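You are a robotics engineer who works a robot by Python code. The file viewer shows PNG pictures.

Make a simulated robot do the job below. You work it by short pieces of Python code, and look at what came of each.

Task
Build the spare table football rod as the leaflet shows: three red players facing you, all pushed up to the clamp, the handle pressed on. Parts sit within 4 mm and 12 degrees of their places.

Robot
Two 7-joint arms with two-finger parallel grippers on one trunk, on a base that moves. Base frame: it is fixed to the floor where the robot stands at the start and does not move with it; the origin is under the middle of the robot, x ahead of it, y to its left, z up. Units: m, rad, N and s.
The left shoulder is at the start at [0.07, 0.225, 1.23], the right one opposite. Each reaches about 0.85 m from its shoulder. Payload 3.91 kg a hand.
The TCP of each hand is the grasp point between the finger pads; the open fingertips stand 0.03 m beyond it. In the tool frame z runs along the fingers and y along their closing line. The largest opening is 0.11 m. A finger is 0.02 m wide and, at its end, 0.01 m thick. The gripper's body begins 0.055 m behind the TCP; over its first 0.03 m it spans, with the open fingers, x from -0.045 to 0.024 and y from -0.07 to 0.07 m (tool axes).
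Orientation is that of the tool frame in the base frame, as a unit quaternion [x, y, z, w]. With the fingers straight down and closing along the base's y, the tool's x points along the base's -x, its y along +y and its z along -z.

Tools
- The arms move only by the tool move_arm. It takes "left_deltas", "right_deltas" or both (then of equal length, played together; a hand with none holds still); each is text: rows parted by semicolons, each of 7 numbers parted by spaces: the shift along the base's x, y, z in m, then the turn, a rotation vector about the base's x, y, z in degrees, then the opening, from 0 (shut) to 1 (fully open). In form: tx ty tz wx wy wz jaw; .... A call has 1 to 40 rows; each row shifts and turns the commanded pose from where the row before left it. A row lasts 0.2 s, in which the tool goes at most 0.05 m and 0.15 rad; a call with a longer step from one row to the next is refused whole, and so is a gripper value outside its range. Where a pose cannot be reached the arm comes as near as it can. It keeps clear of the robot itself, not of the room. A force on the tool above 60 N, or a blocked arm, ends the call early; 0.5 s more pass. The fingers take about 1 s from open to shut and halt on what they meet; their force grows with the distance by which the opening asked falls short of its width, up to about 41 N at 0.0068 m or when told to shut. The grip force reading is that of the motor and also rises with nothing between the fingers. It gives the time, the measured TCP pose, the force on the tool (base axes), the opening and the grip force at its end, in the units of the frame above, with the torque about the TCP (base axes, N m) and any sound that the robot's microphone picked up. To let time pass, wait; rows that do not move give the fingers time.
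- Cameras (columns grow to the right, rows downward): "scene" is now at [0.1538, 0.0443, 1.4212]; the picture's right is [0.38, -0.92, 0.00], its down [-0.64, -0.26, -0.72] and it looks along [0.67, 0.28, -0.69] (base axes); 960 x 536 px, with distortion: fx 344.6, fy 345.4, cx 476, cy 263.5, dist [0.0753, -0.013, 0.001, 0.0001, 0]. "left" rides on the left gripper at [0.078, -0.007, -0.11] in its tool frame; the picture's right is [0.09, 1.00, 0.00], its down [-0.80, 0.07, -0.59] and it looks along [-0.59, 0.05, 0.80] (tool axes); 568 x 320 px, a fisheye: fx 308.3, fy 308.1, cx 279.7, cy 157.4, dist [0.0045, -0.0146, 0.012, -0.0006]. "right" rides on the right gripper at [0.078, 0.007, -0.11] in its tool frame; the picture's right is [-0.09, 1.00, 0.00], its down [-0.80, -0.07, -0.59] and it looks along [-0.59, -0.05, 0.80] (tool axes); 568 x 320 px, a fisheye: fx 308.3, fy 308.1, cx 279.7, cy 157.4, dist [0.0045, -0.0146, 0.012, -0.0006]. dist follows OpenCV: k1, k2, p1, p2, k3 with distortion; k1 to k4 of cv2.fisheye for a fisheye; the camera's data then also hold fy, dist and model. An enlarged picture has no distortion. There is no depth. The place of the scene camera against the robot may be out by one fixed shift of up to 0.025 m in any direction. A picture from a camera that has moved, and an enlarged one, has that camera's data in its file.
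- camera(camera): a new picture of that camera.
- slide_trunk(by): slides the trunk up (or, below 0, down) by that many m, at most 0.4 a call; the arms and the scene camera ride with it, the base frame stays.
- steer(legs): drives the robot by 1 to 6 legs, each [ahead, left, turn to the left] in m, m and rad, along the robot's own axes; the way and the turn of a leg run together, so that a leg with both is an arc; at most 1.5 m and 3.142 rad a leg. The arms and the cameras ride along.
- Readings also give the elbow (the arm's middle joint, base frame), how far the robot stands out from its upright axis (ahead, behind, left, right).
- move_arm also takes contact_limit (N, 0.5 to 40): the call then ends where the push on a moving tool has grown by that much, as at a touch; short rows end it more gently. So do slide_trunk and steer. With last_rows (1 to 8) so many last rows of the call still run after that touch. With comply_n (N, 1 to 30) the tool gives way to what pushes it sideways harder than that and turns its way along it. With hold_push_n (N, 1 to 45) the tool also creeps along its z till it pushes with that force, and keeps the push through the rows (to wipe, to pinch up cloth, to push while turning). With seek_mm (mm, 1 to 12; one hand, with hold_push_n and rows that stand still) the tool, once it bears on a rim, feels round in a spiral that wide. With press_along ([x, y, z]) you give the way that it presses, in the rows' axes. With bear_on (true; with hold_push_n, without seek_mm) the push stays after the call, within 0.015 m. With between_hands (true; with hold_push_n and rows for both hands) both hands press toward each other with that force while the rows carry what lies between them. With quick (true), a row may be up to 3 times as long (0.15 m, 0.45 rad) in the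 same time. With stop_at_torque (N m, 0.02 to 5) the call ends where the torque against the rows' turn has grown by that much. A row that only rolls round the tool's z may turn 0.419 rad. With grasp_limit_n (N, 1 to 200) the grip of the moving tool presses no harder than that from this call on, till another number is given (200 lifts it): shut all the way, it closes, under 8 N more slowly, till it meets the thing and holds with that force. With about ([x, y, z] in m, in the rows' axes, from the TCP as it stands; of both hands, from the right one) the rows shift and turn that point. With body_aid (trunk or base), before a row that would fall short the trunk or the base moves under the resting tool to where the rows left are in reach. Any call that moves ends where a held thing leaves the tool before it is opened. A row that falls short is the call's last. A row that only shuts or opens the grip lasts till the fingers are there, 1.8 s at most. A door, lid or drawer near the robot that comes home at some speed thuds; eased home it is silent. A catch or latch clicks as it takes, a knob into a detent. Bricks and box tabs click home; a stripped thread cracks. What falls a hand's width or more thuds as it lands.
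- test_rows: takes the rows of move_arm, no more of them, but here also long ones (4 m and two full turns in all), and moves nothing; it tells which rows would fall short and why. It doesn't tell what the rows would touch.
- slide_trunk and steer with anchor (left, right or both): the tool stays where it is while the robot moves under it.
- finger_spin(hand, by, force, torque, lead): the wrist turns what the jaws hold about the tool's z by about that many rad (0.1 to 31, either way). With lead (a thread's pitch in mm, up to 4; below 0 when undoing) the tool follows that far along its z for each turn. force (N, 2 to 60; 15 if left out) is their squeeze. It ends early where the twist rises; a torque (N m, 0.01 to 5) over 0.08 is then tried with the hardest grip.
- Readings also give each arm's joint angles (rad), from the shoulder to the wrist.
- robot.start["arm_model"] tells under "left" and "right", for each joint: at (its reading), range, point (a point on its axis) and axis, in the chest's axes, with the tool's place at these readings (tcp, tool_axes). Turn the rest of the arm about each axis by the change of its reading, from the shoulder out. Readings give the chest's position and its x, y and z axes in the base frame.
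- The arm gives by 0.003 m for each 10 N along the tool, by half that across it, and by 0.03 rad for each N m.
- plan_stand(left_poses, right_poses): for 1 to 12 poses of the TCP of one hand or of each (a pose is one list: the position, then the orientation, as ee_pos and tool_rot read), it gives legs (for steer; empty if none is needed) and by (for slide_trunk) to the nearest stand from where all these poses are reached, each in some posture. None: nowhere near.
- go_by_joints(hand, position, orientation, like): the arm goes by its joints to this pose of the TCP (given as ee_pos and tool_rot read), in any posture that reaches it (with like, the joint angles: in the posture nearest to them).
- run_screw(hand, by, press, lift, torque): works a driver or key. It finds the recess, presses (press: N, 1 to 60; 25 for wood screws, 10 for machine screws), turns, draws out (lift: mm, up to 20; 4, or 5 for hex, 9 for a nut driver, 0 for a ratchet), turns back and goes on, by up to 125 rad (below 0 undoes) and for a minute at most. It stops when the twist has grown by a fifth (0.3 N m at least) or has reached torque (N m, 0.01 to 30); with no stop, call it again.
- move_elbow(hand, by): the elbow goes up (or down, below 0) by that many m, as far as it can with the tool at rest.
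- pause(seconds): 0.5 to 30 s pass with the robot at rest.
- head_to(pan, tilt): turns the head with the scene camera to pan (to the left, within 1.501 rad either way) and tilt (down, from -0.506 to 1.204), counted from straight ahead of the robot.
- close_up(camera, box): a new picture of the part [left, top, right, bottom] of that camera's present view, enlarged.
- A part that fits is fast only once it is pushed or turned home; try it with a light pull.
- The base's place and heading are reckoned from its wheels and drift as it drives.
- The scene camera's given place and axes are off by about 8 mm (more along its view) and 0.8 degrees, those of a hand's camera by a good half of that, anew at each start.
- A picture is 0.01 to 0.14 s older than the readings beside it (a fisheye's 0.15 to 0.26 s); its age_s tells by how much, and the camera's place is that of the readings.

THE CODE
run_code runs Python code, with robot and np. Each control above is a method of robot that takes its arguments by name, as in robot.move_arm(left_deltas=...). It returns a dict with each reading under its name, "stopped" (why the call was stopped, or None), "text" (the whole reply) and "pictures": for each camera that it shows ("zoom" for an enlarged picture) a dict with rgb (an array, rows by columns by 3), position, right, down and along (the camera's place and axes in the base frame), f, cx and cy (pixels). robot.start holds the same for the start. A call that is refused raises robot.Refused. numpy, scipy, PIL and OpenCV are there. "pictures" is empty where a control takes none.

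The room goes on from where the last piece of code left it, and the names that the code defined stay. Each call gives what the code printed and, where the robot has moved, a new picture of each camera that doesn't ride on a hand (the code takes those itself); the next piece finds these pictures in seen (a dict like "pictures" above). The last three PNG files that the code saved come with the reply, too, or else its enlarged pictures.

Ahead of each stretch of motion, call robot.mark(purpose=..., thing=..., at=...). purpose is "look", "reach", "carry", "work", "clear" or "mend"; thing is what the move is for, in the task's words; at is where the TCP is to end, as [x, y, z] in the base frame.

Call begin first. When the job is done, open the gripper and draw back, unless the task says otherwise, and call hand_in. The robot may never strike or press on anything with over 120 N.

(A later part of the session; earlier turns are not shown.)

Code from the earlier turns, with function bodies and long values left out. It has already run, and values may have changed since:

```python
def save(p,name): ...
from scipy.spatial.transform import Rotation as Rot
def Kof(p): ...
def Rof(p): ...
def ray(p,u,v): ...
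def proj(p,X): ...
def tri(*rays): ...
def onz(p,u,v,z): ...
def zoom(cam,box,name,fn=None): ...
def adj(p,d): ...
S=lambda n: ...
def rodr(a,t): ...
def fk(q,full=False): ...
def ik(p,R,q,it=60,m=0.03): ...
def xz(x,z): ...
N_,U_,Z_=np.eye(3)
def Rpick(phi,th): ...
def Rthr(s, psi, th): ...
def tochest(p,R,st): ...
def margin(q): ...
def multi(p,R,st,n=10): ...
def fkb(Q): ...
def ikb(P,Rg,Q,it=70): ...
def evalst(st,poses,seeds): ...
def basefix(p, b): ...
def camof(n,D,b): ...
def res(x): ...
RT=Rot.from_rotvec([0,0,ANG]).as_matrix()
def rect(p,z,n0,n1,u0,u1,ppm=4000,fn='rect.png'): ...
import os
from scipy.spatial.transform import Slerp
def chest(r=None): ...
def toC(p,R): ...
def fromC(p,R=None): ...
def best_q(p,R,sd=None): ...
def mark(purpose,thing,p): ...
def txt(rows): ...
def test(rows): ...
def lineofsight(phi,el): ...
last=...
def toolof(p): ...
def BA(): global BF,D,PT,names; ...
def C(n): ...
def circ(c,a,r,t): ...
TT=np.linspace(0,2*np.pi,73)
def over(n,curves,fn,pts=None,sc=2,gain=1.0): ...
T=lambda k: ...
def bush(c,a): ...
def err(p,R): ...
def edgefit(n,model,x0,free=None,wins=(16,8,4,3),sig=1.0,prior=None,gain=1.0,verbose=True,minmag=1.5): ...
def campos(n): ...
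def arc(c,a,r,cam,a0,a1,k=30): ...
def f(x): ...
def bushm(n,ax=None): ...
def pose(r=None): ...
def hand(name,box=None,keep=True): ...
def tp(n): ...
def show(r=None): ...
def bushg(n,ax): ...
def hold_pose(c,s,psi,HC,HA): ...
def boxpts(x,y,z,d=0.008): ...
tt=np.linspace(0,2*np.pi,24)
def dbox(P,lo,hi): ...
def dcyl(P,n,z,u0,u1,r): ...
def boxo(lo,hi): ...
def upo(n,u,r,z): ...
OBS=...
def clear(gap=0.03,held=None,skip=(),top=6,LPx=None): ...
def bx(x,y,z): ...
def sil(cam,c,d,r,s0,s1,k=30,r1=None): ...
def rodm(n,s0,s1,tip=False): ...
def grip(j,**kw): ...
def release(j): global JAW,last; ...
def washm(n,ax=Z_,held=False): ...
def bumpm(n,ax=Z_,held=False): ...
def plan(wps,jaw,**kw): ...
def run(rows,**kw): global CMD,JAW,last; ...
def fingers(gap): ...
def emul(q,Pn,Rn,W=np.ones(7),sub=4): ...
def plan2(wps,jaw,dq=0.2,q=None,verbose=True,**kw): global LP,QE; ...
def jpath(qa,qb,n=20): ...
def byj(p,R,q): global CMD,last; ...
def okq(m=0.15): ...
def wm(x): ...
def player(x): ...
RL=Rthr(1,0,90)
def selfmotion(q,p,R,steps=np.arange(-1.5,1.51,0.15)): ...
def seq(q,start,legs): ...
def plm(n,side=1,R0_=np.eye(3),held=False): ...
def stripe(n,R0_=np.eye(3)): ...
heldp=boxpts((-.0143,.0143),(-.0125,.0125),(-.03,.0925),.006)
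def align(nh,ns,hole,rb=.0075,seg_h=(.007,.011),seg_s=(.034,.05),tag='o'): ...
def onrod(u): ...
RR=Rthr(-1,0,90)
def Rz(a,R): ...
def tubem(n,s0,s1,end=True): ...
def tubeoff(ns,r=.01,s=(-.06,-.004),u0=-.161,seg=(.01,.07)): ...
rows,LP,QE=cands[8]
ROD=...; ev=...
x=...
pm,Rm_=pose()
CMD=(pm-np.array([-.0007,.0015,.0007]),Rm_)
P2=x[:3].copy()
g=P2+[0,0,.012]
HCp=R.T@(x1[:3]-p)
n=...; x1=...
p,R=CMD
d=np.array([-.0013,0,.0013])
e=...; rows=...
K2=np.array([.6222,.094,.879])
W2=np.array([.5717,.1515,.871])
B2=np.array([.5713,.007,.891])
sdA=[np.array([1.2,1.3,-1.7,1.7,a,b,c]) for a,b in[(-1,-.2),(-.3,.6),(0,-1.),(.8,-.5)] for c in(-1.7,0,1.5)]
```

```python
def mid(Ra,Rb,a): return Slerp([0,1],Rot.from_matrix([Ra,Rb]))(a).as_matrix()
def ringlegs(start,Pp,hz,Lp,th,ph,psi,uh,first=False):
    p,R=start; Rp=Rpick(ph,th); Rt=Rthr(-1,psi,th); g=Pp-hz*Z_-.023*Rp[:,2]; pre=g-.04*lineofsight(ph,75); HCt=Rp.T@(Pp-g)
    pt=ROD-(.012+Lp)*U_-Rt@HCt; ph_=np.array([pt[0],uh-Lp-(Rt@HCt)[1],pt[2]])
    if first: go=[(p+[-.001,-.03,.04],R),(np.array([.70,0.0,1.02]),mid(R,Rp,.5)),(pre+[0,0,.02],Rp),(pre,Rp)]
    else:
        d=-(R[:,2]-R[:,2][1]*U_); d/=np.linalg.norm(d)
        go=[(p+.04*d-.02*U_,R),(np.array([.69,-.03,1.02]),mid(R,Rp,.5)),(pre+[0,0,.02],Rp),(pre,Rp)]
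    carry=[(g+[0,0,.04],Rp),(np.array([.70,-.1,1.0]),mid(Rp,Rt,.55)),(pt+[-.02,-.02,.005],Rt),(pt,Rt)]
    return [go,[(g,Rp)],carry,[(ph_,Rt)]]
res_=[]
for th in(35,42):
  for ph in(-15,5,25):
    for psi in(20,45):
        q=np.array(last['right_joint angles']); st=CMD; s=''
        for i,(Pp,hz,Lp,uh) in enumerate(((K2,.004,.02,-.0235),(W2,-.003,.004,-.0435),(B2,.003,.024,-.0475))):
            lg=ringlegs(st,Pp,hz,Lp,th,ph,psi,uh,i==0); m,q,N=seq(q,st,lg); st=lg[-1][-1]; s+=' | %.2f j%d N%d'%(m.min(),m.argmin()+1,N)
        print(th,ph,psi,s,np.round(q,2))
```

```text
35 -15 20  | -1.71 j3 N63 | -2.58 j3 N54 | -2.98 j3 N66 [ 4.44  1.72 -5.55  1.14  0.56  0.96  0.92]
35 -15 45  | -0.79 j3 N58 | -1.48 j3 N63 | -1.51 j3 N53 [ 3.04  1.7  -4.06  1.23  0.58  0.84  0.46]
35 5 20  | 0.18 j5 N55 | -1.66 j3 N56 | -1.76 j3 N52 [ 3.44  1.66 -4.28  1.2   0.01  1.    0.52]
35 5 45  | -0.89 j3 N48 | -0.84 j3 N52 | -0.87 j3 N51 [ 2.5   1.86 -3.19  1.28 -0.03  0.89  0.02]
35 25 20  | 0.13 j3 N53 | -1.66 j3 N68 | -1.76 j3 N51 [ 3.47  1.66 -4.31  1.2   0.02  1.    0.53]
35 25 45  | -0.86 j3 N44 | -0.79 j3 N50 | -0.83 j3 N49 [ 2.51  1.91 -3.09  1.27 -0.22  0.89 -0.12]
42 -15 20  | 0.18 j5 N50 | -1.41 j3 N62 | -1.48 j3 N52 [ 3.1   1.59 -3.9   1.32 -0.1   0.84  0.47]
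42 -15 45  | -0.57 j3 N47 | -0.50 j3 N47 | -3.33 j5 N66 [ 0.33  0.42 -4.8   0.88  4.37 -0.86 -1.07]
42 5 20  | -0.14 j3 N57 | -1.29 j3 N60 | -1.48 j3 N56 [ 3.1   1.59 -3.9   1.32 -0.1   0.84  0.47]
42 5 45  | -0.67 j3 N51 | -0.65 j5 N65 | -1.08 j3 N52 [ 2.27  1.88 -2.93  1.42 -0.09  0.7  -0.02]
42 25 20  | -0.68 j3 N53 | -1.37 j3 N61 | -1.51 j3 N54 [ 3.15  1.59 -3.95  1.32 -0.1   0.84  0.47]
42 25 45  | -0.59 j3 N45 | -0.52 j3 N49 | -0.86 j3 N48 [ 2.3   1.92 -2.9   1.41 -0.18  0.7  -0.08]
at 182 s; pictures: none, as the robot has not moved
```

```python
for th in(36,):
  for ph in(40,55,70,85):
    for psi in(15,35,55):
        q=np.array(last['right_joint angles']); st=CMD; s=''
        for i,(Pp,hz,Lp,uh) in enumerate(((K2,.004,.02,-.0235),(W2,-.003,.004,-.0435),(B2,.003,.024,-.0475))):
            lg=ringlegs(st,Pp,hz,Lp,th,ph,psi,uh,i==0); m,q,N=seq(q,st,lg); st=lg[-1][-1]; s+=' | %.2f j%d N%d'%(m.min(),m.argmin()+1,N)
        print(th,ph,psi,s,np.round(q,2))
q=np.array(last['right_joint angles']); st=CMD
for w_ in ringlegs(st,K2,.004,.02,36,70,35,-.0235,True):
    plan2(w_,0,start=st,q=q); q=QE[-1]; st=w_[-1]; print(np.round(QE[::3],2))
```

```text
36 40 15  | 0.18 j5 N51 | 0.20 j4 N60 | -0.06 j3 N61 [ 1.18  1.46 -2.13  1.17  0.19  1.02  0.74]
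36 40 35  | -0.99 j3 N45 | -0.92 j3 N53 | -1.00 j3 N58 [ 2.54  1.82 -3.15  1.27 -0.25  0.88  0.06]
36 40 55  | -0.72 j3 N42 | -0.64 j3 N46 | -0.66 j3 N47 [ 2.5   2.03 -3.    1.28 -0.27  0.86 -0.34]
36 55 15  | 0.19 j5 N50 | 0.24 j4 N61 | 0.12 j3 N62 [ 1.15  1.46 -2.09  1.18  0.17  1.02  0.73]
36 55 35  | -0.98 j3 N44 | -0.91 j3 N54 | -1.00 j3 N55 [ 2.54  1.83 -3.14  1.27 -0.28  0.88  0.03]
36 55 55  | -0.70 j3 N41 | -0.62 j3 N48 | -0.65 j3 N49 [ 2.51  2.04 -2.98  1.28 -0.31  0.86 -0.37]
36 70 15  | 0.19 j5 N50 | 0.29 j4 N63 | 0.29 j3 N62 [ 1.1   1.47 -2.03  1.18  0.14  1.02  0.71]
36 70 35  | -0.98 j3 N43 | -0.90 j3 N57 | -0.99 j3 N57 [ 2.55  1.84 -3.13  1.27 -0.31  0.87  0.01]
36 70 55  | -0.68 j3 N41 | -0.61 j3 N51 | -0.65 j3 N51 [ 2.52  2.05 -2.97  1.28 -0.34  0.86 -0.39]
36 85 15  | 0.18 j5 N50 | 0.36 j4 N63 | 0.44 j4 N64 [ 1.02  1.47 -1.92  1.18  0.1   1.02  0.67]
36 85 35  | -0.97 j3 N45 | -0.90 j3 N59 | -0.99 j3 N59 [ 2.55  1.85 -3.12  1.27 -0.33  0.87  0.  ]
36 85 55  | -0.68 j3 N43 | -0.61 j3 N53 | -0.65 j3 N53 [ 2.52  2.05 -2.97  1.28 -0.34  0.86 -0.39]
11 rows (8.0 unslowed) end q [ 1.07  1.56 -2.16  2.06 -0.   -0.07 -2.23] margins [1.54 0.86 0.41 0.4  0.19 1.93 0.51]
[[ 1.36  1.21 -1.74  1.44 -1.2  -0.03 -2.47]
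 [ 1.38  1.46 -1.7   1.71 -1.16  0.01 -2.39]
 [ 1.26  1.71 -1.87  2.06 -0.66 -0.01 -2.23]
 [ 1.11  1.64 -2.11  2.12 -0.12 -0.07 -2.24]]
2 rows (1.0 unslowed) end q [ 1.01  1.41 -2.19  1.93  0.11 -0.08 -2.2 ] margins [1.92 1.08 0.37 0.52 1.35 1.92 0.79]
[[ 1.07  1.56 -2.16  2.06 -0.   -0.07 -2.23]]
24 rows (20.8 unslowed) end q [ 2.84  1.8  -3.54  0.88 -0.18  1.22  0.07] margins [ 0.13  0.77 -0.98  0.47  1.25  0.77  0.79]
[[ 1.01  1.41 -2.19  1.93  0.11 -0.08 -2.2 ]
 [ 1.11  1.62 -2.13  2.02 -0.08  0.05 -2.05]
 [ 1.15  1.72 -2.09  1.91 -0.17  0.34 -1.73]
 [ 1.19  1.78 -2.09  1.76 -0.21  0.6  -1.4 ]
 [ 1.27  1.79 -2.14  1.58 -0.21  0.84 -1.05]
 [ 1.47  1.74 -2.38  1.37 -0.03  1.02 -0.58]
 [ 1.99  1.73 -2.9   1.17  0.08  1.14 -0.16]
 [ 2.55  1.79 -3.29  0.93 -0.14  1.24  0.04]
 [ 2.84  1.8  -3.54  0.88 -0.18  1.22  0.07]]
6 rows (3.4 unslowed) end q [ 2.55  1.79 -3.23  1.35 -0.14  0.81  0.15] margins [ 0.21  0.77 -0.89  0.91  1.29  0.84  2.85]
[[ 2.84  1.8  -3.54  0.88 -0.18  1.22  0.07]
 [ 2.54  1.78 -3.23  1.21 -0.13  0.95  0.14]
 [ 2.55  1.79 -3.23  1.35 -0.14  0.81  0.15]]
at 182 s; pictures: none, as the robot has not moved
```

```python
for th in(36,42):
    for psi in(0,8,15,22):
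        q=np.array(last['right_joint angles']); st=CMD; s=''
        for i,(Pp,hz,Lp,uh) in enumerate(((K2,.004,.02,-.0235),(W2,-.003,.004,-.0435),(B2,.003,.024,-.0475))):
            lg=ringlegs(st,Pp,hz,Lp,th,80,psi,uh,i==0); m,q,N=seq(q,st,lg); st=lg[-1][-1]; s+=' | %.2f j%d N%d'%(m.min(),m.argmin()+1,N)
        print(th,psi,s,np.round(q,2))
q=np.array(last['right_joint angles']); st=CMD
for w_ in ringlegs(st,K2,.004,.02,38,80,8,-.0235,True):
    plan2(w_,0,start=st,q=q,w=.145); q=QE[-1]; st=w_[-1]; clear(.036,top=7)
```

```text
36 0  | 0.18 j5 N48 | -0.18 j5 N66 | -1.87 j7 N73 [ 0.99  0.83 -2.02  0.12 -1.54  1.71 -0.57]
36 8  | 0.18 j5 N47 | 0.33 j4 N61 | 0.40 j4 N63 [ 0.41  1.35 -0.93  1.   -0.82  1.02  0.1 ]
36 15  | 0.18 j5 N50 | 0.33 j4 N63 | 0.40 j3 N63 [ 1.06  1.47 -1.97  1.18  0.12  1.02  0.69]
36 22  | -1.57 j3 N49 | -1.55 j3 N59 | -1.67 j3 N59 [ 3.35  1.65 -4.19  1.23  0.04  0.96  0.51]
42 0  | 0.19 j5 N46 | 0.37 j4 N62 | -0.25 j5 N64 [ 1.02  0.84 -1.57  0.02 -1.72  1.15 -0.71]
42 8  | 0.19 j5 N46 | 0.30 j3 N62 | 0.17 j3 N63 [ 1.42  1.47 -2.21  1.21 -0.24  0.96  0.58]
42 15  | 0.06 j3 N50 | -0.18 j3 N66 | -1.89 j3 N68 [ 3.51  1.62 -4.24  1.27 -0.27  0.88  0.43]
42 22  | -1.21 j3 N48 | -1.30 j3 N61 | -1.43 j3 N60 [ 3.09  1.58 -3.93  1.34 -0.02  0.82  0.49]
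11 rows (7.9 unslowed) end q [ 1.08  1.55 -2.12  1.99 -0.08  0.09 -2.35] margins [1.54 0.88 0.44 0.46 0.18 1.92 0.5 ]
clearance: fing/P3 -6@3, fing/T2 8@0, fing/rod 10@1.5, fing/k2 22@11, body/P3 23@0, fing/pegs 32@11, fing/sock 38@11
2 rows (1.0 unslowed) end q [ 1.02  1.4  -2.16  1.87  0.04  0.08 -2.32] margins [1.92 1.09 0.41 0.58 1.43 1.92 0.67]
clearance: fing/board 2@2, fing/k2 2@2, fing/pegs 7@2, fing/table 10@2, fing/sock 10@2, body/b2 17@2, body/cr 23@2
26 rows (21.9 unslowed) end q [ 0.77  1.36 -1.72  0.72  0.01  1.38  0.67] margins [1.67 0.83 0.41 0.53 0.88 0.62 0.67]
clearance: fing/board 2@0, fing/k2 2@0, fing/pegs 7@0, fing/table 10@0, fing/sock 10@0, fing/rod 13@20, body/b2 17@0
6 rows (3.4 unslowed) end q [ 1.14  1.45 -1.92  1.23 -0.2   0.97  0.61] margins [1.83 1.11 0.63 0.77 1.27 0.68 2.33]
clearance: fing/P3 6@6, fing/rod 11@1.5, body/rod 22@4.5, cam/rod 28@6, fing/T2 32@6, back/rod 36@5.5, body/leaf 53@2.5
at 182 s; pictures: none, as the robot has not moved
```

```python
def upc(n,u,r,z): return lambda P:(lambda a,b:np.hypot(np.maximum(a,0),np.maximum(b,0))+np.minimum(np.maximum(a,b),0))(np.hypot(P[:,0]-n,P[:,1]-u)-r,P[:,2]-z)
OBS['b2']=lambda P:np.minimum(upc(.5713,.007,.013,.892)(P),upc(.5713,.007,.022,.874)(P)); OBS['k2']=upc(K2[0],K2[1],.0135,.88); OBS['w2']=upc(W2[0],W2[1],.016,.872)
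OBS['cr']=lambda P:np.minimum(dbox(P,[.612,-.02,.85],[.708,-.006,.886]),dbox(P,[.612,-.113,.85],[.708,-.1,.886]))
TH=42; Rp=Rpick(85,TH); g=K2-.0025*Z_-.023*Rp[:,2]; pre=g-.045*lineofsight(85,75)
clear(.04,LPx=(np.array([g]),np.array([Rp])),skip=('k2',))
p,R=CMD
wps=[(p+[0,-.04,.045],R),(np.array([.745,-.04,1.04]),mid(R,Rp,.25)),(pre+[.015,-.015,.025],Rp),(pre,Rp)]
rows=plan2(wps,.37,v=.035); clear(.04,top=8); r=test(rows); ok=okq(.12)
if ok and 'every row' in r['text']:
    mark('clear','third red player',p); release(0.37)
    mark('reach','second black bumper',g); run(rows)
    hand('r45a',[190,0,390,200],False); n='r45a'
    xk,E=edgefit(n,bumpm(n),np.r_[K2,0,0,0],free=[0,1,2],wins=(16,8,4,3)); over(n,bumpm(n)(xk),'o.png',E,sc=1); hand('r45')
```

```text
clearance: fing/board 4@0, fing/pegs 7@0, fing/sock 8@0, fing/table 12@0, body/b2 12@0, body/cr 20@0
12 rows (9.2 unslowed) end q [ 1.11  1.56 -2.15  1.94 -0.08  0.23 -2.42] margins [1.54 0.87 0.42 0.55 0.18 1.74 0.48]
clearance: fing/P3 6@1.5, fing/T2 10@0, fing/rod 13@0, body/P3 23@0, fing/k2 30@12, fing/pegs 38@12, fing/sock 42@12, fing/board 47@12
12 rows: every row is in reach
open 0.0406 None
t 186.4 stop None | p [0.6192 0.0674 0.9382] F [ 0.6 -0.1 -0.3] T [-0.04  0.02 -0.05] gap 0.0406 grip 0.0 
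   q [1.049, 1.588, -2.068, 1.96, -0.101, 0.241, -2.436] []
   miss mm [-0.65  0.34  1.14] deg [ 0.02 -0.21  0.29]
r45a fit [0.6195 0.0903 0.898  0.     0.     0.    ] n 101 / 110 med 0.76
at 186 s; pictures: scene, o.png, r45.png
```

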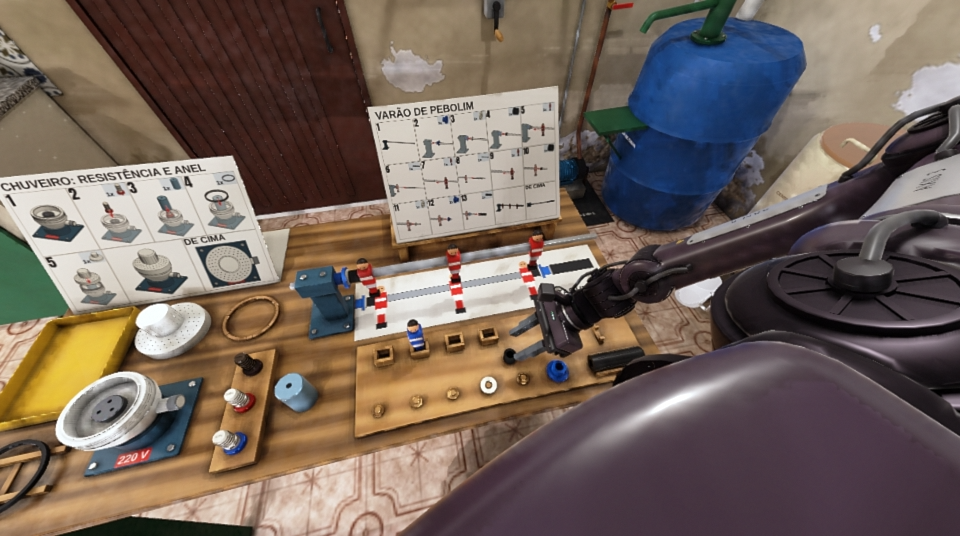

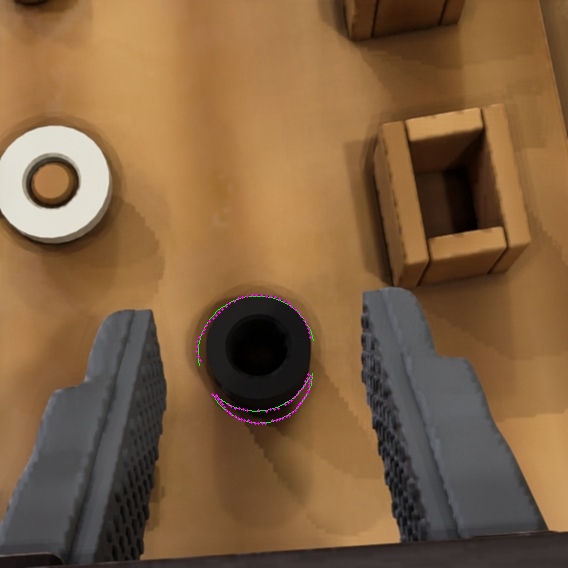

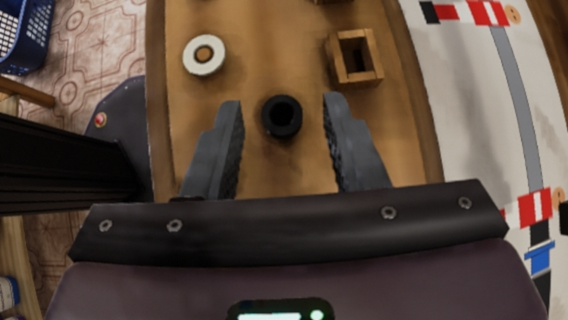

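```python
n='r45a'; c0=RT.T@onz(C(n),259,347,.879); print(c0)
xk,E=edgefit(n,bumpm(n),np.r_[c0,0,0,0,.0135,.02],free=[0,1,6,7],wins=(5,4,3),gain=1.6); over(n,bumpm(n)(xk),'o.png',E,sc=2,gain=1.6)
xw,E=edgefit(n,washm(n),np.r_[W2,0,0,0],free=[0,1],wins=(12,6,3))
```

```text
[0.6204 0.0961 0.879 ]
r45a fit [0.62   0.0963 0.879  0.     0.     0.     0.0135 0.0211] n 105 / 110 med 0.21
r45a fit [0.5708 0.1538 0.871  0.     0.     0.    ] n 147 / 170 med 0.39
at 186 s; pictures: o.png
```

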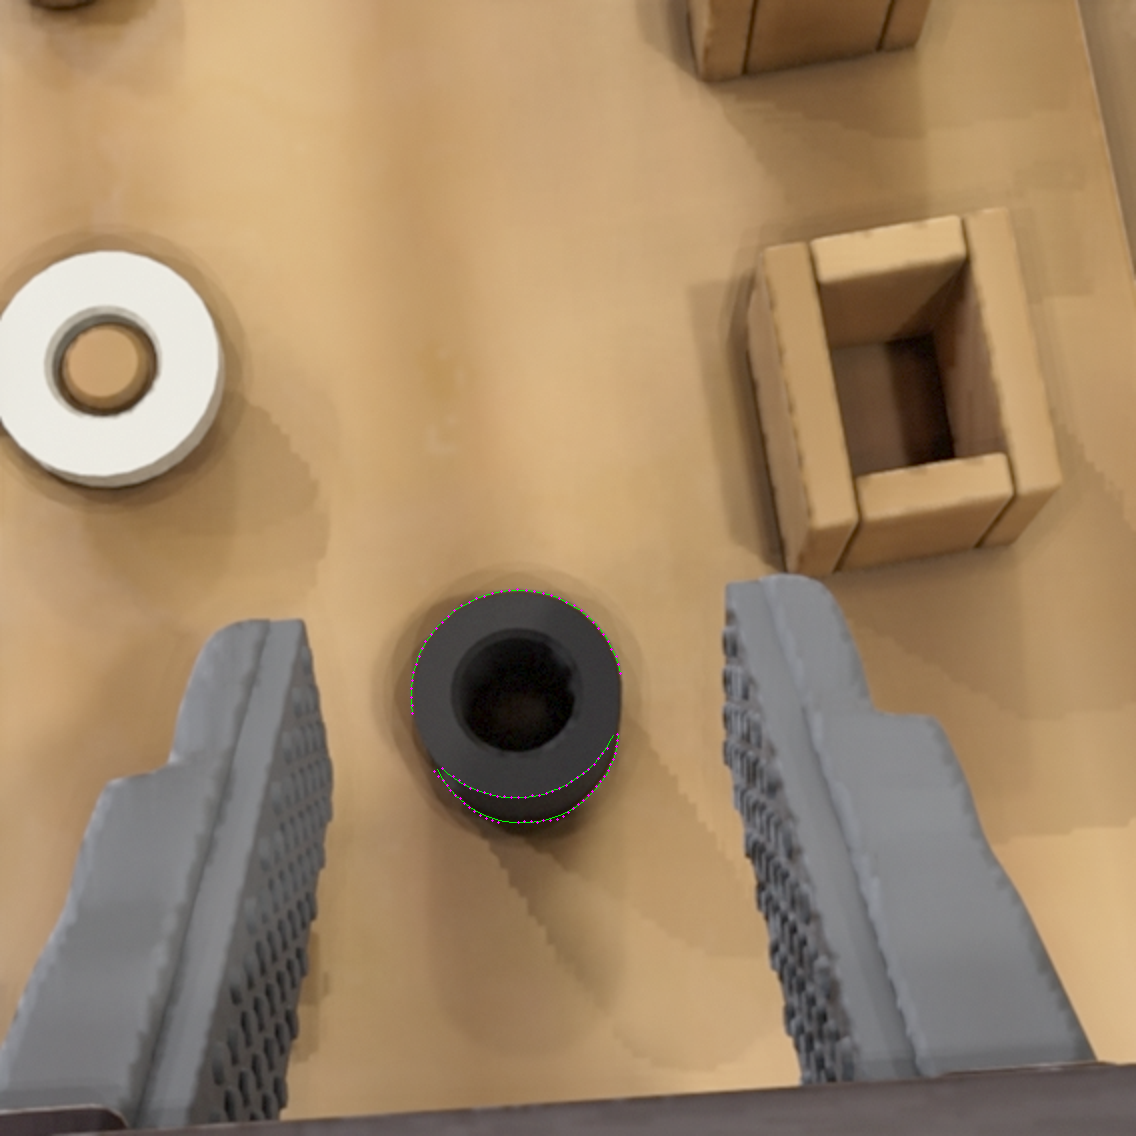

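```python
K2=xk[:3].copy(); W2=xw[:3].copy(); g=K2-.003*Z_-.023*Rp[:,2]
rows=plan2([(g,Rp)],.37,v=.014); clear(.04,skip=('k2',),top=4); test(rows); run(rows); grip(0,grasp_limit_n=25)
hand('r46a',[220,40,350,190],False); n='r46a'; p,R=tp(n); c0=np.r_[p[:2]+(Rp@Rp.T@(K2-g))[:2],.879]
x,E=edgefit(n,bumpm(n,held=True),np.r_[c0,0,0,0],free=[0,1],wins=(14,8,4),gain=1.6); x,E=edgefit(n,bumpm(n,held=True),x,free=[0,1,2],wins=(4,3),gain=1.6)
HC=R.T@(x[:3]-p); HA=R.T@Z_; print(HC,HA); over(n,bumpm(n,held=True)(x),'o.png',E,sc=1,gain=1.6)
OBS.pop('k2')
def carryw(psi,Lp,gap=.014):
    p,R=CMD; pt,Rt=hold_pose(ROD-(gap+Lp)*U_,-1,psi,HC,HA)
    return [(p+[0,0,.04],R),(np.array([.71,-.07,1.0]),mid(R,Rt,.55)),(pt+[-.03,-.008,.004],mid(R,Rt,.97)),(pt,Rt)],pt,Rt
for psi in(0,4,8,12,16,20):
    wps,pt,Rt=carryw(psi,.02); print(psi,end=' '); plan2(wps,0,w=.145)
```

```text
6 rows (3.3 unslowed) end q [ 0.98  1.42 -2.11  1.83  0.03  0.22 -2.39] margins [1.92 1.   0.45 0.57 1.37 1.77 0.58]
clearance: fing/board 3@6, fing/pegs 6@6, fing/sock 8@6, fing/table 11@6
6 rows: every row is in reach
t 187.8 stop None | p [0.6179 0.0818 0.8938] F [-0.3 -0.5 -0.9] T [-0.02  0.03  0.01] gap 0.0406 grip 0.0 
   q [0.963, 1.419, -2.1, 1.833, 0.042, 0.218, -2.398] []
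   miss mm [-0.82  0.77  0.71] deg [ 0.02 -0.21  0.29]
t 189.1 stop None | p [0.6198 0.0822 0.8937] F [-0.2 -0.1  0.1] T [-0.   -0.02 -0.02] gap 0.0257 grip 23.6 
   q [0.967, 1.421, -2.098, 1.834, 0.033, 0.218, -2.395] []
   miss mm [1.09 1.23 0.61] deg [-0.03 -0.01  0.01]
r46a fit [0.6209 0.0963 0.879  0.     0.     0.    ] n 110 / 110 med 0.27
r46a fit [0.6209 0.0963 0.8792 0.     0.     0.    ] n 110 / 110 med 0.25
[ 0.0008 -0.0001  0.0202] [ 0.6678 -0.0009 -0.7444]
0 25 rows (22.4 unslowed) end q [ 1.05  1.18 -2.    0.45 -0.71  1.5   0.17] margins [1.73 0.86 0.48 0.42 0.69 0.5  0.6 ]
4 25 rows (22.1 unslowed) end q [ 1.05  1.32 -1.93  0.66 -0.51  1.37  0.3 ] margins [1.72 0.85 0.48 0.56 0.87 0.63 0.6 ]
8 25 rows (21.7 unslowed) end q [ 1.02  1.41 -1.95  0.8  -0.14  1.3   0.56] margins [1.7  0.84 0.47 0.56 0.97 0.7  0.6 ]
12 25 rows (21.4 unslowed) end q [ 0.97  1.43 -2.    0.84  0.25  1.25  0.81] margins [1.65 0.83 0.32 0.57 1.06 0.76 0.6 ]
16 27 rows (21.1 unslowed) end q [ 0.88  1.44 -1.97  0.84  0.47  1.2   0.93] margins [1.54 0.82 0.13 0.57 0.98 0.81 0.6 ]
20 31 rows (20.7 unslowed) end q [ 3.26  1.68 -4.01  0.91 -0.35  1.16  0.21] margins [-0.29  0.82 -1.44  0.57  1.12  0.85  0.6 ]
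at 189 s; pictures: scene, o.png
```

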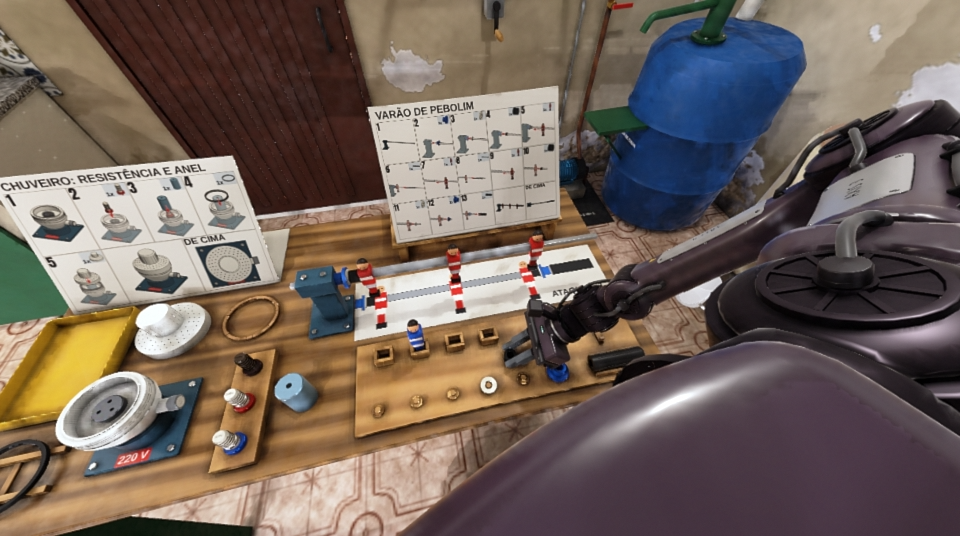

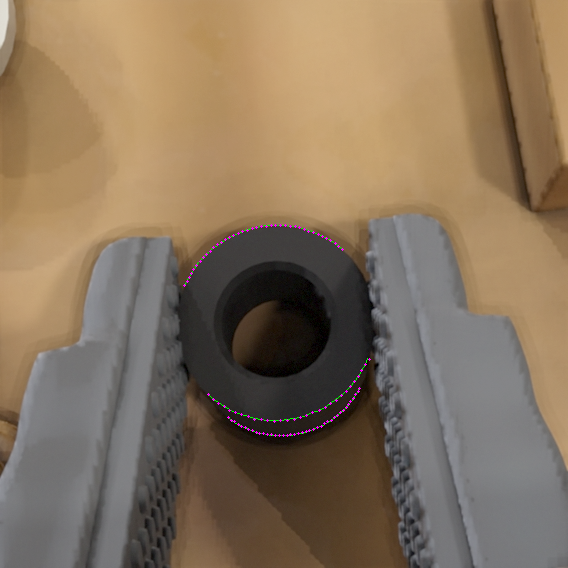

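```python
wps,pt,Rt=carryw(7,.02); rows=plan2(wps,0,w=.14); held=np.vstack([circ(HC,HA,.0135,tt),circ(HC-.02*HA,HA,.0135,tt)]); clear(.026,held,skip=('board','table','pegs'),top=6); r=test(rows)
def ringoff(ns,c_guess,r,Lp,r2=None,L2=None):
    """scene view: offset of a held ring (leading face at c_guess) from the rod's line"""
    cam=campos(ns); xs,E=edgefit(ns,rodm(ns,.01,.06),np.r_[ROD,.007,0,-.0064],free=[2],wins=(20,10,5,3))
    hm=lambda x:[circ(x,U_,r,TT),circ(x,U_,.0085,TT)]
    xh,E2=edgefit(ns,hm,np.array([ROD[0],c_guess,xs[2]]),free=[1,2],wins=(18,12,8,5,3),gain=1.8,minmag=1)
    over(ns,rodm(ns,.01,.06)(xs)+hm(xh),'o.png',np.vstack([E,E2]),sc=1,gain=1.6); off=(xh[2]-xs[2])*ev[2]; print('part - rod mm %.2f'%(off*1e3)); return off
if 'every row' in r['text'] and okq(0.12):
    mark('carry','second black bumper',pt); run(rows); zoom('scene',[570,210,640,265],'s47'); os.remove('s47.png'); off=ringoff('s47',-.162,.0135,.02)
    hand('r47a',[220,60,350,200],False); n='r47a'; p,R=tp(n); c=p+R@HC; dr=(ROD-c)*[1,0,1]; print('rod - part by reading',dr*1e3,dr@ev*1e3)
    over(n,bumpm(n,R@HA,True)(np.r_[c,0,0,0])+[circ(ROD,U_,.0045,TT),circ(ROD+.005*U_,U_,.007,TT)],'o2.png',sc=2,gain=1.5)
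```

```text
25 rows (22.5 unslowed) end q [ 1.03  1.39 -1.94  0.77 -0.24  1.32  0.49] margins [1.71 0.84 0.48 0.56 0.95 0.69 0.6 ]
clearance: body/b2 12@0, fing/rod 14@20.5, fing/sock 15@0, held/rod 15@24.5, body/cr 21@0, held/sock 28@1
25 rows: every row is in reach
t 194.6 stop None | p [ 0.8086 -0.1966  0.9982] F [ 0.3 -0.1 -0.5] T [-0.01 -0.02 -0.01] gap 0.0257 grip 23.8 
   q [1.023, 1.393, -1.897, 0.773, -0.36, 1.307, 0.389] []
   miss mm [-1.3   0.88  0.22] deg [-0.35  0.05  0.  ]
s47 fit [ 0.8118 -0.149   0.9848  0.007   0.     -0.0064] n 60 / 60 med 0.25
s47 fit [ 0.8118 -0.163   0.9828] n 141 / 146 med 0.28
part - rod mm -1.22
rod - part by reading [ 1.3049  0.     -0.1489] 0.9134929425476143
at 195 s; pictures: scene, o.png, o2.png
```

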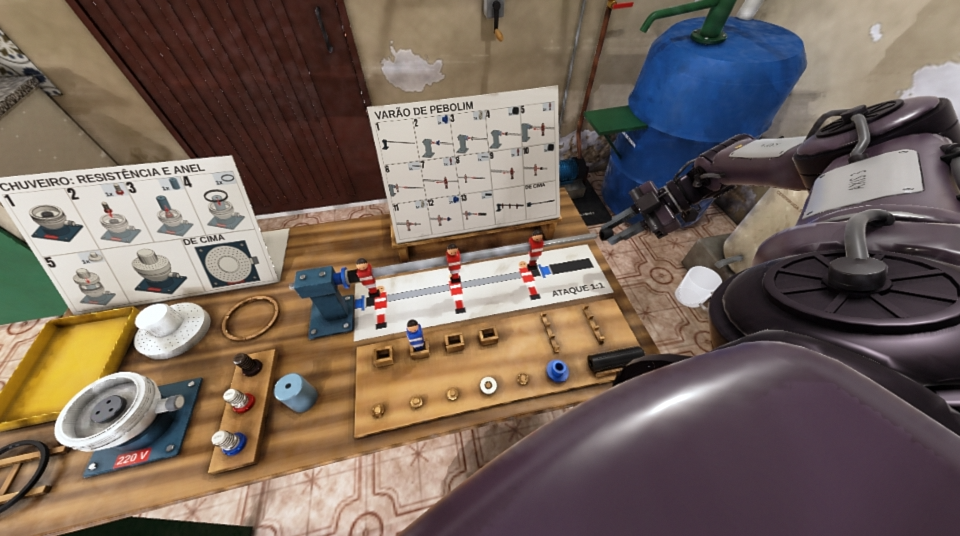

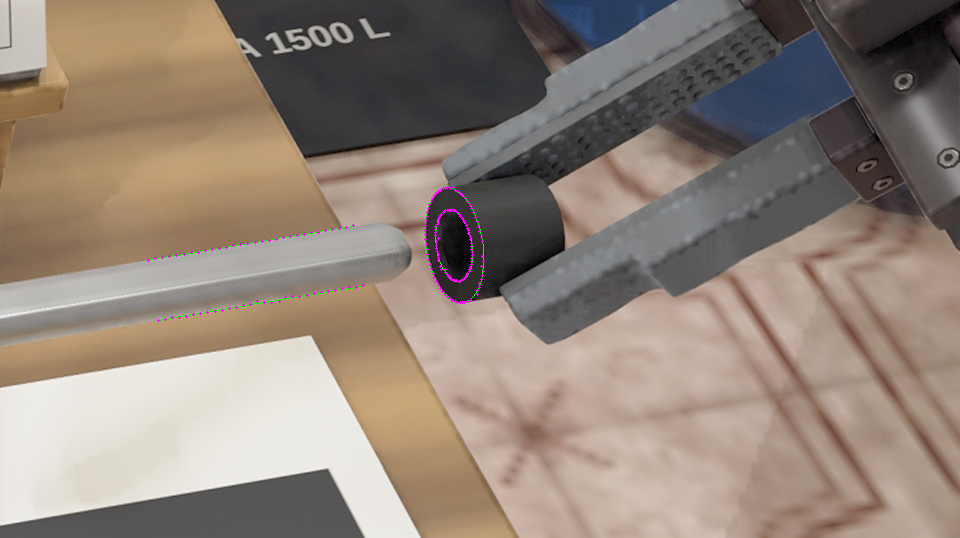

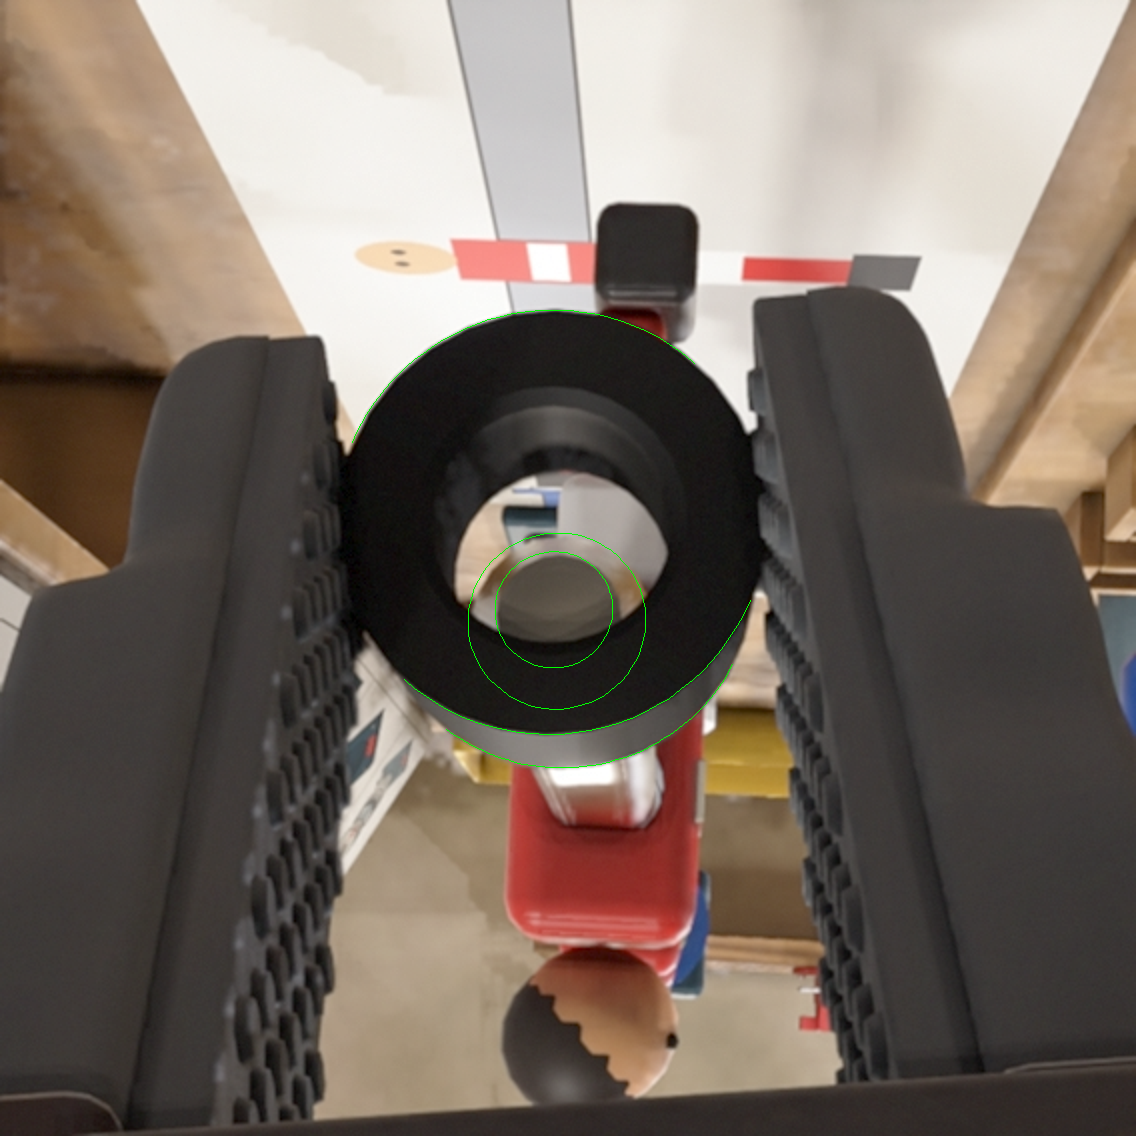

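```python
def threadhome(thing,d,first,uhome,v1=.008,cl=12):
    p,R=CMD; d=np.array(d); e=p+d+first*U_
    mark('carry',thing,[e[0],uhome,e[2]]); run(plan2([(p+d+.007*U_,R),(e,R)],0.0,v=v1,ease=False,blend=0),contact_limit=cl)
    if last['stopped'] is not None or np.linalg.norm(last['right_wrist_force'])>8: return False
    F=RT.T@np.array(last['right_wrist_force']); du=pose()[0][1]-CMD[0][1]; e=np.array([e[0]+F[0]*.00015,uhome-.012-du,e[2]+F[2]*.0002])
    rows=plan2([(e,R)],0.0,v=0.016); test(rows); run(rows)
    if last['stopped'] is not None or np.linalg.norm(last['right_wrist_force'])>9: return False
    e=e+0.022*U_; mark('work','push the %s up to the others'%thing,[e[0],uhome,e[2]]); run(plan2([(e,R)],0.0,v=0.003,ease=False),contact_limit=7); return True
uh=-.0435-(Rt@HC)[1]; print(uh)
threadhome('second black bumper',[.0006,0,0],.04,uh); zoom('scene',[500,205,620,280],'s48'); hand('r48a',[200,40,370,200])
```

```text
-0.05801651948068812
6 rows (5.0 unslowed) end q [ 1.1   1.43 -1.89  0.94 -0.42  1.17  0.39] margins [1.87 1.13 0.66 0.76 1.05 0.72 2.61]
t 196.5 stop None | p [ 0.81   -0.1574  0.9979] F [0.3 0.9 0.2] T [-0.02 -0.03 -0.02] gap 0.0257 grip 23.5 
   q [1.094, 1.44, -1.89, 0.946, -0.422, 1.171, 0.38] []
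   miss mm [-0.57  0.09 -0.08] deg [-0.39  0.03  0.07]
8 rows (5.5 unslowed) end q [ 1.12  1.47 -1.82  1.23 -0.41  0.92  0.49] margins [1.85 1.09 0.69 0.94 1.04 0.86 2.51]
8 rows: every row is in reach
t 198.4 stop None | p [ 0.8097 -0.0688  0.9987] F [-2.  -1.4 -0.3] T [-0.03  0.01  0.02] gap 0.0256 grip 23.0 
   q [1.103, 1.477, -1.794, 1.229, -0.428, 0.923, 0.48] []
   miss mm [-0.84  1.3   0.68] deg [-0.44  0.07  0.18]
8 rows (7.3 unslowed) end q [ 1.1   1.47 -1.78  1.28 -0.41  0.87  0.52] margins [1.86 1.1  0.77 1.2  1.05 1.09 2.48]
t 200.6 stop stopped in row 8 (right hand): the force on the tool changed by as much as was asked; the commanded pose now lies on the row's line, as far along as the tool got | p [ 0.8104 -0.056   0.9977] F [ 0.4 -2.4  0.4] T [ 0.03 -0.05  0.03] gap 0.0256 grip 23.6 
   q [1.101, 1.482, -1.777, 1.274, -0.426, 0.876, 0.501] []
   rebased; clock: 200.6
at 201 s; pictures: scene, s48.png, r48a.png
```

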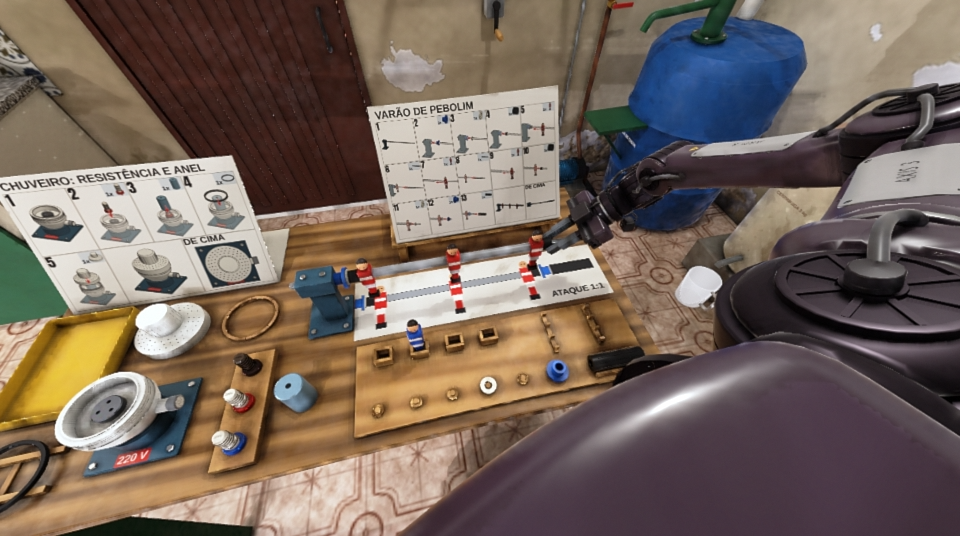

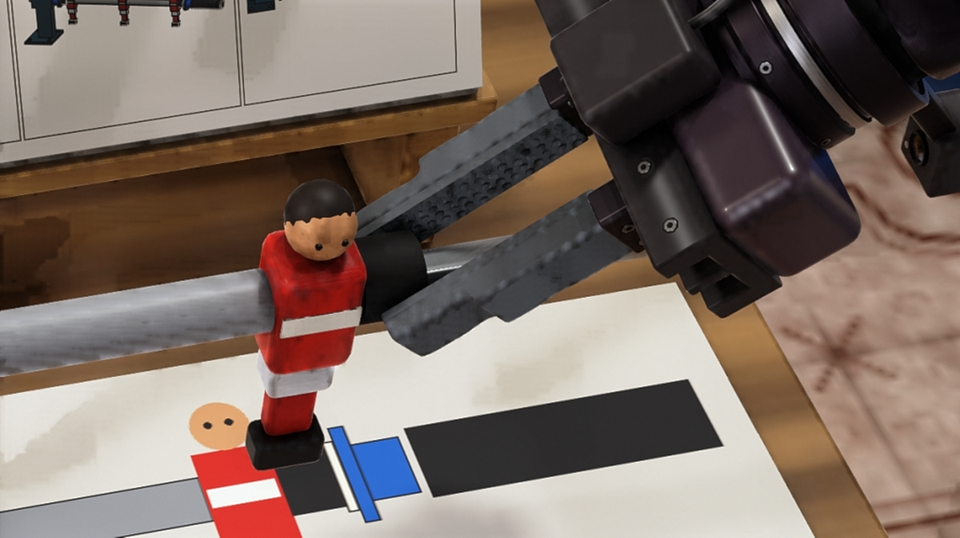

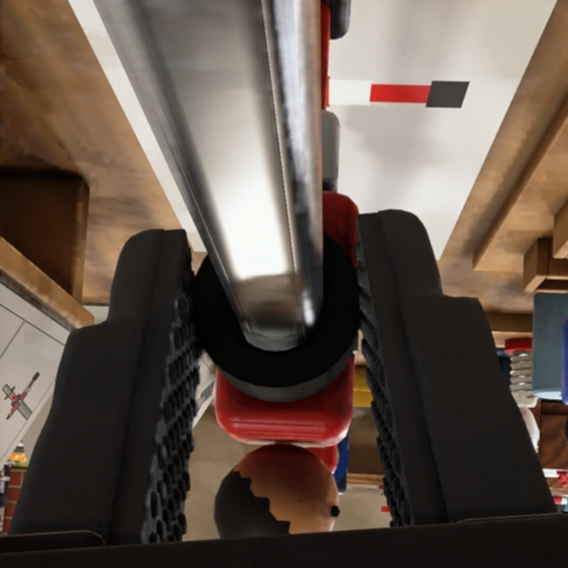

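```python
OBS['K2']=lambda P:dcyl(P,ROD[0],ROD[2],-.042,-.022,.0135)
Rp=Rpick(82,TH); HW=np.array([-.0052,0,.0245]); g=W2-.002*Z_-Rp@HW; pre=g-.035*lineofsight(82,75)
clear(.046,LPx=(np.array([g]),np.array([Rp])),skip=('w2',))
p,R=CMD
wps=[(p+[-.004,-.02,.042],R),(np.array([.70,-.02,1.03]),mid(R,Rp,.45)),(pre+[.015,-.015,.035],mid(R,Rp,.96)),(pre,Rp)]
rows=plan2(wps,.42,w=.14); clear(.046,top=8); r=test(rows); ok=okq(.12)
if ok and 'every row' in r['text']:
    mark('clear','second black bumper',p); release(0.42)
    mark('reach','second washer',g); run(rows)
    hand('r49a',[200,20,380,200],False); n='r49a'
    xw,E=edgefit(n,washm(n),np.r_[W2,0,0,0],free=[0,1],wins=(14,8,4,3)); xw,E=edgefit(n,washm(n),xw,free=[0,1,2],wins=(4,3)); over(n,washm(n)(xw),'o.png',E,sc=1)
```

```text
clearance: fing/board 1@0, fing/table 9@0, fing/pegs 9@0, body/pegs 30@0, body/board 40@0, body/b2 43@0
25 rows (22.5 unslowed) end q [ 0.81  1.44 -1.95  2.08  0.05 -0.04 -2.39] margins [1.78 0.78 0.62 0.37 0.85 1.13 0.61]
clearance: fing/P3 2@5, fing/K2 9@0.5, fing/rod 16@0.5, fing/w2 24@25, fing/pegs 26@25, body/rod 27@0, cam/rod 32@0, fing/T2 33@0
25 rows: every row is in reach
open 0.0457 None
t 207.5 stop None | p [0.5669 0.1331 0.9252] F [-0.7  0.3  0.5] T [0.01 0.04 0.01] gap 0.0457 grip 0.0 
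   q [0.698, 1.454, -1.836, 2.082, 0.04, -0.044, -2.402] []
   miss mm [-0.85  0.69  0.71] deg [-0.35 -0.02 -0.22]
r49a fit [0.5712 0.1528 0.871  0.     0.     0.    ] n 165 / 170 med 0.49
r49a fit [0.5712 0.1529 0.8707 0.     0.     0.    ] n 165 / 170 med 0.6
at 207 s; pictures: scene, o.png
```

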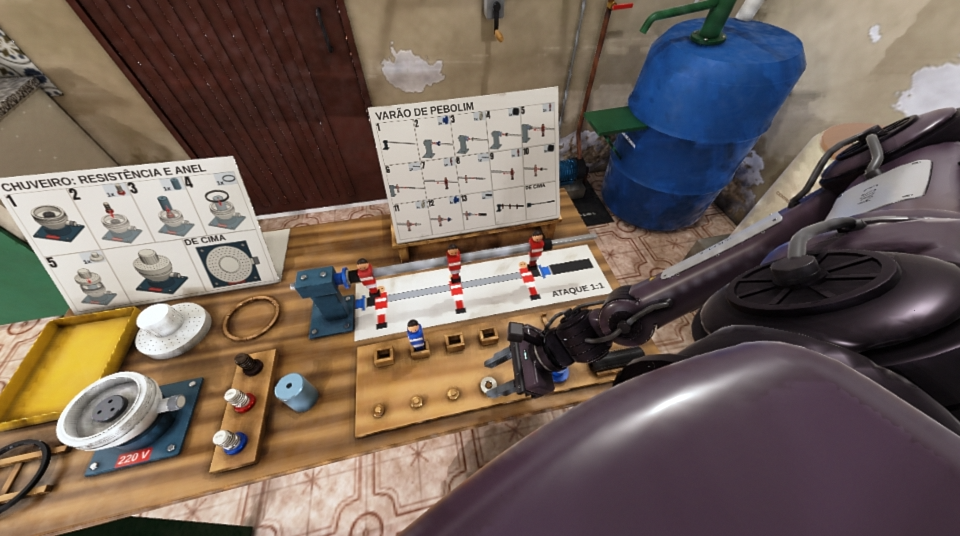

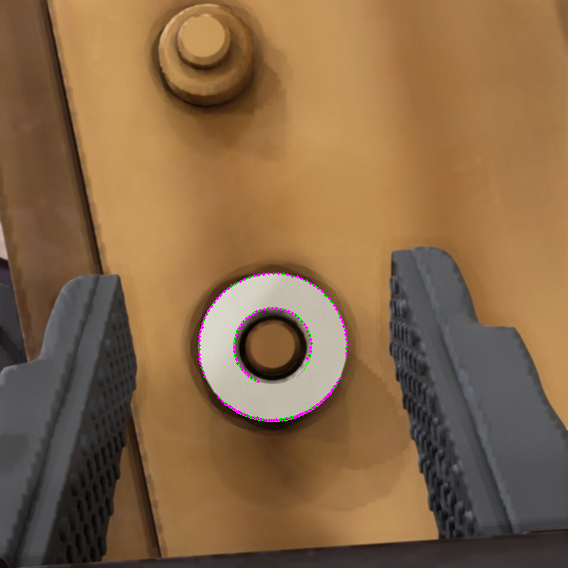

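```python
zoom('scene',[500,205,620,280],'s49'); zoom('scene',[320,215,620,320],'s49b')
```

```text
at 207 s; pictures: s49.png, s49b.png
```

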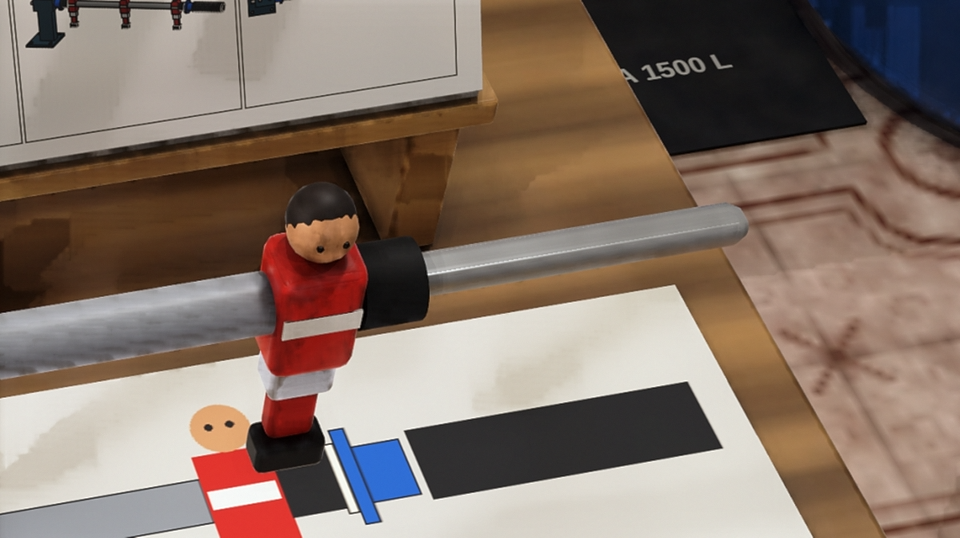

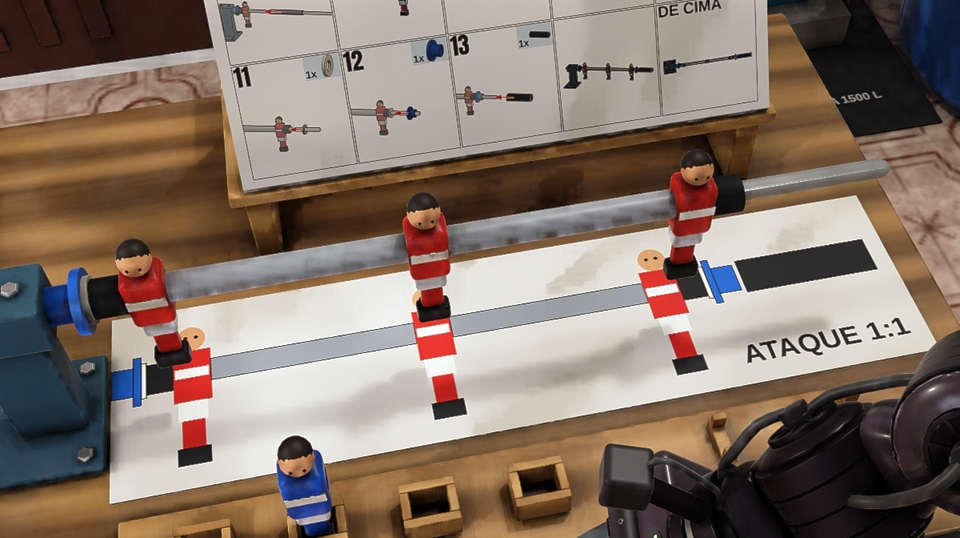

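```python
W2=np.array([xw[0],xw[1],.8708]); g=W2-.002*Z_-Rp@HW
rows=plan2([(g+[.0004,-.0003,-.0003],Rp)],.42,v=.01); test(rows); run(rows,contact_limit=5)
hand('r50a',[220,40,350,190],False); n='r50a'; x,E=edgefit(n,washm(n),xw,free=[0,1],wins=(20,10,6,4,3)); x,E=edgefit(n,washm(n),x,free=[0,1,2],wins=(4,3)); p,R=tp(n)
inh=R.T@(x[:3]-0.002*Z_-p); print('in tool',inh,HW,'by known height',R.T@(np.r_[x[:2],.8688]-p)); over(n,washm(n)(x),'o.png',E,sc=1)
if last['stopped'] is None and abs(inh[1])<0.002 and inh[0]>-.0068 and inh[2]<.0262:
    grip(0,grasp_limit_n=25)
    hand('r50b',[220,40,350,190],False); n='r50b'; p,R=tp(n); x,E=edgefit(n,washm(n,held=True),np.r_[x[:2],.8708,0,0,0,.016],free=[0,1,6],wins=(14,8,4,3))
    HC=R.T@(x[:3]-p); HA=R.T@Z_; print(HC,HA); over(n,washm(n,held=True)(x),'o.png',E,sc=1); OBS.pop('w2')
    for psi in(0,4,8,12,16):
        wps,pt,Rt=carryw(psi,.004); print(psi,end=' '); plan2(wps,0,w=.145)
```

```text
6 rows (3.5 unslowed) end q [ 0.66  1.33 -1.85  1.96  0.09 -0.03 -2.4 ] margins [1.82 1.14 0.71 0.45 1.37 1.97 0.6 ]
6 rows: every row is in reach
t 209.4 stop None | p [0.5705 0.1402 0.8909] F [ 0.  -0.3 -0.3] T [ 0.06 -0.   -0.02] gap 0.0457 grip 0.1 
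   q [0.719, 1.328, -1.915, 1.955, 0.11, -0.037, -2.388] []
   miss mm [ 0.63 -0.04  0.71] deg [-0.4  -0.06 -0.33]
r50a fit [0.5718 0.1513 0.8707 0.     0.     0.    ] n 169 / 170 med 0.47
r50a fit [0.5718 0.1514 0.8701 0.     0.     0.    ] n 169 / 170 med 0.59
in tool [-0.0066 -0.0004  0.0246] [-0.0052  0.      0.0245] by known height [-0.0061 -0.0004  0.0241]
t 210.7 stop None | p [0.57   0.1404 0.8911] F [-0.2 -0.1  0.4] T [ 0.    0.07 -0.03] gap 0.0306 grip 22.8 
   q [0.721, 1.328, -1.913, 1.955, 0.105, -0.033, -2.386] []
   miss mm [0.18 0.25 0.91] deg [-0.57  0.22 -0.06]
r50b fit [0.5715 0.1523 0.8708 0.     0.     0.     0.0161] n 139 / 140 med 0.68
[-0.0045 -0.0001  0.0231] [ 0.6638 -0.004  -0.7479]
0 25 rows (22.2 unslowed) end q [ 1.03  1.15 -1.95  0.43 -0.8   1.49  0.09] margins [1.89 0.86 0.61 0.39 0.58 0.52 0.61]
4 24 rows (21.8 unslowed) end q [ 1.    1.29 -1.84  0.64 -0.64  1.35  0.19] margins [1.89 0.85 0.66 0.44 0.82 0.66 0.61]
8 24 rows (21.5 unslowed) end q [ 0.95  1.39 -1.82  0.8  -0.3   1.27  0.43] margins [1.89 0.84 0.66 0.44 1.08 0.73 0.61]
12 24 rows (21.2 unslowed) end q [ 0.92  1.44 -1.89  0.87  0.09  1.23  0.68] margins [1.89 0.84 0.6  0.44 1.18 0.78 0.61]
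16 24 rows (20.8 unslowed) end q [ 0.88  1.44 -1.96  0.87  0.42  1.17  0.89] margins [1.89 0.84 0.46 0.44 1.04 0.83 0.61]
at 211 s; pictures: scene, o.png
```

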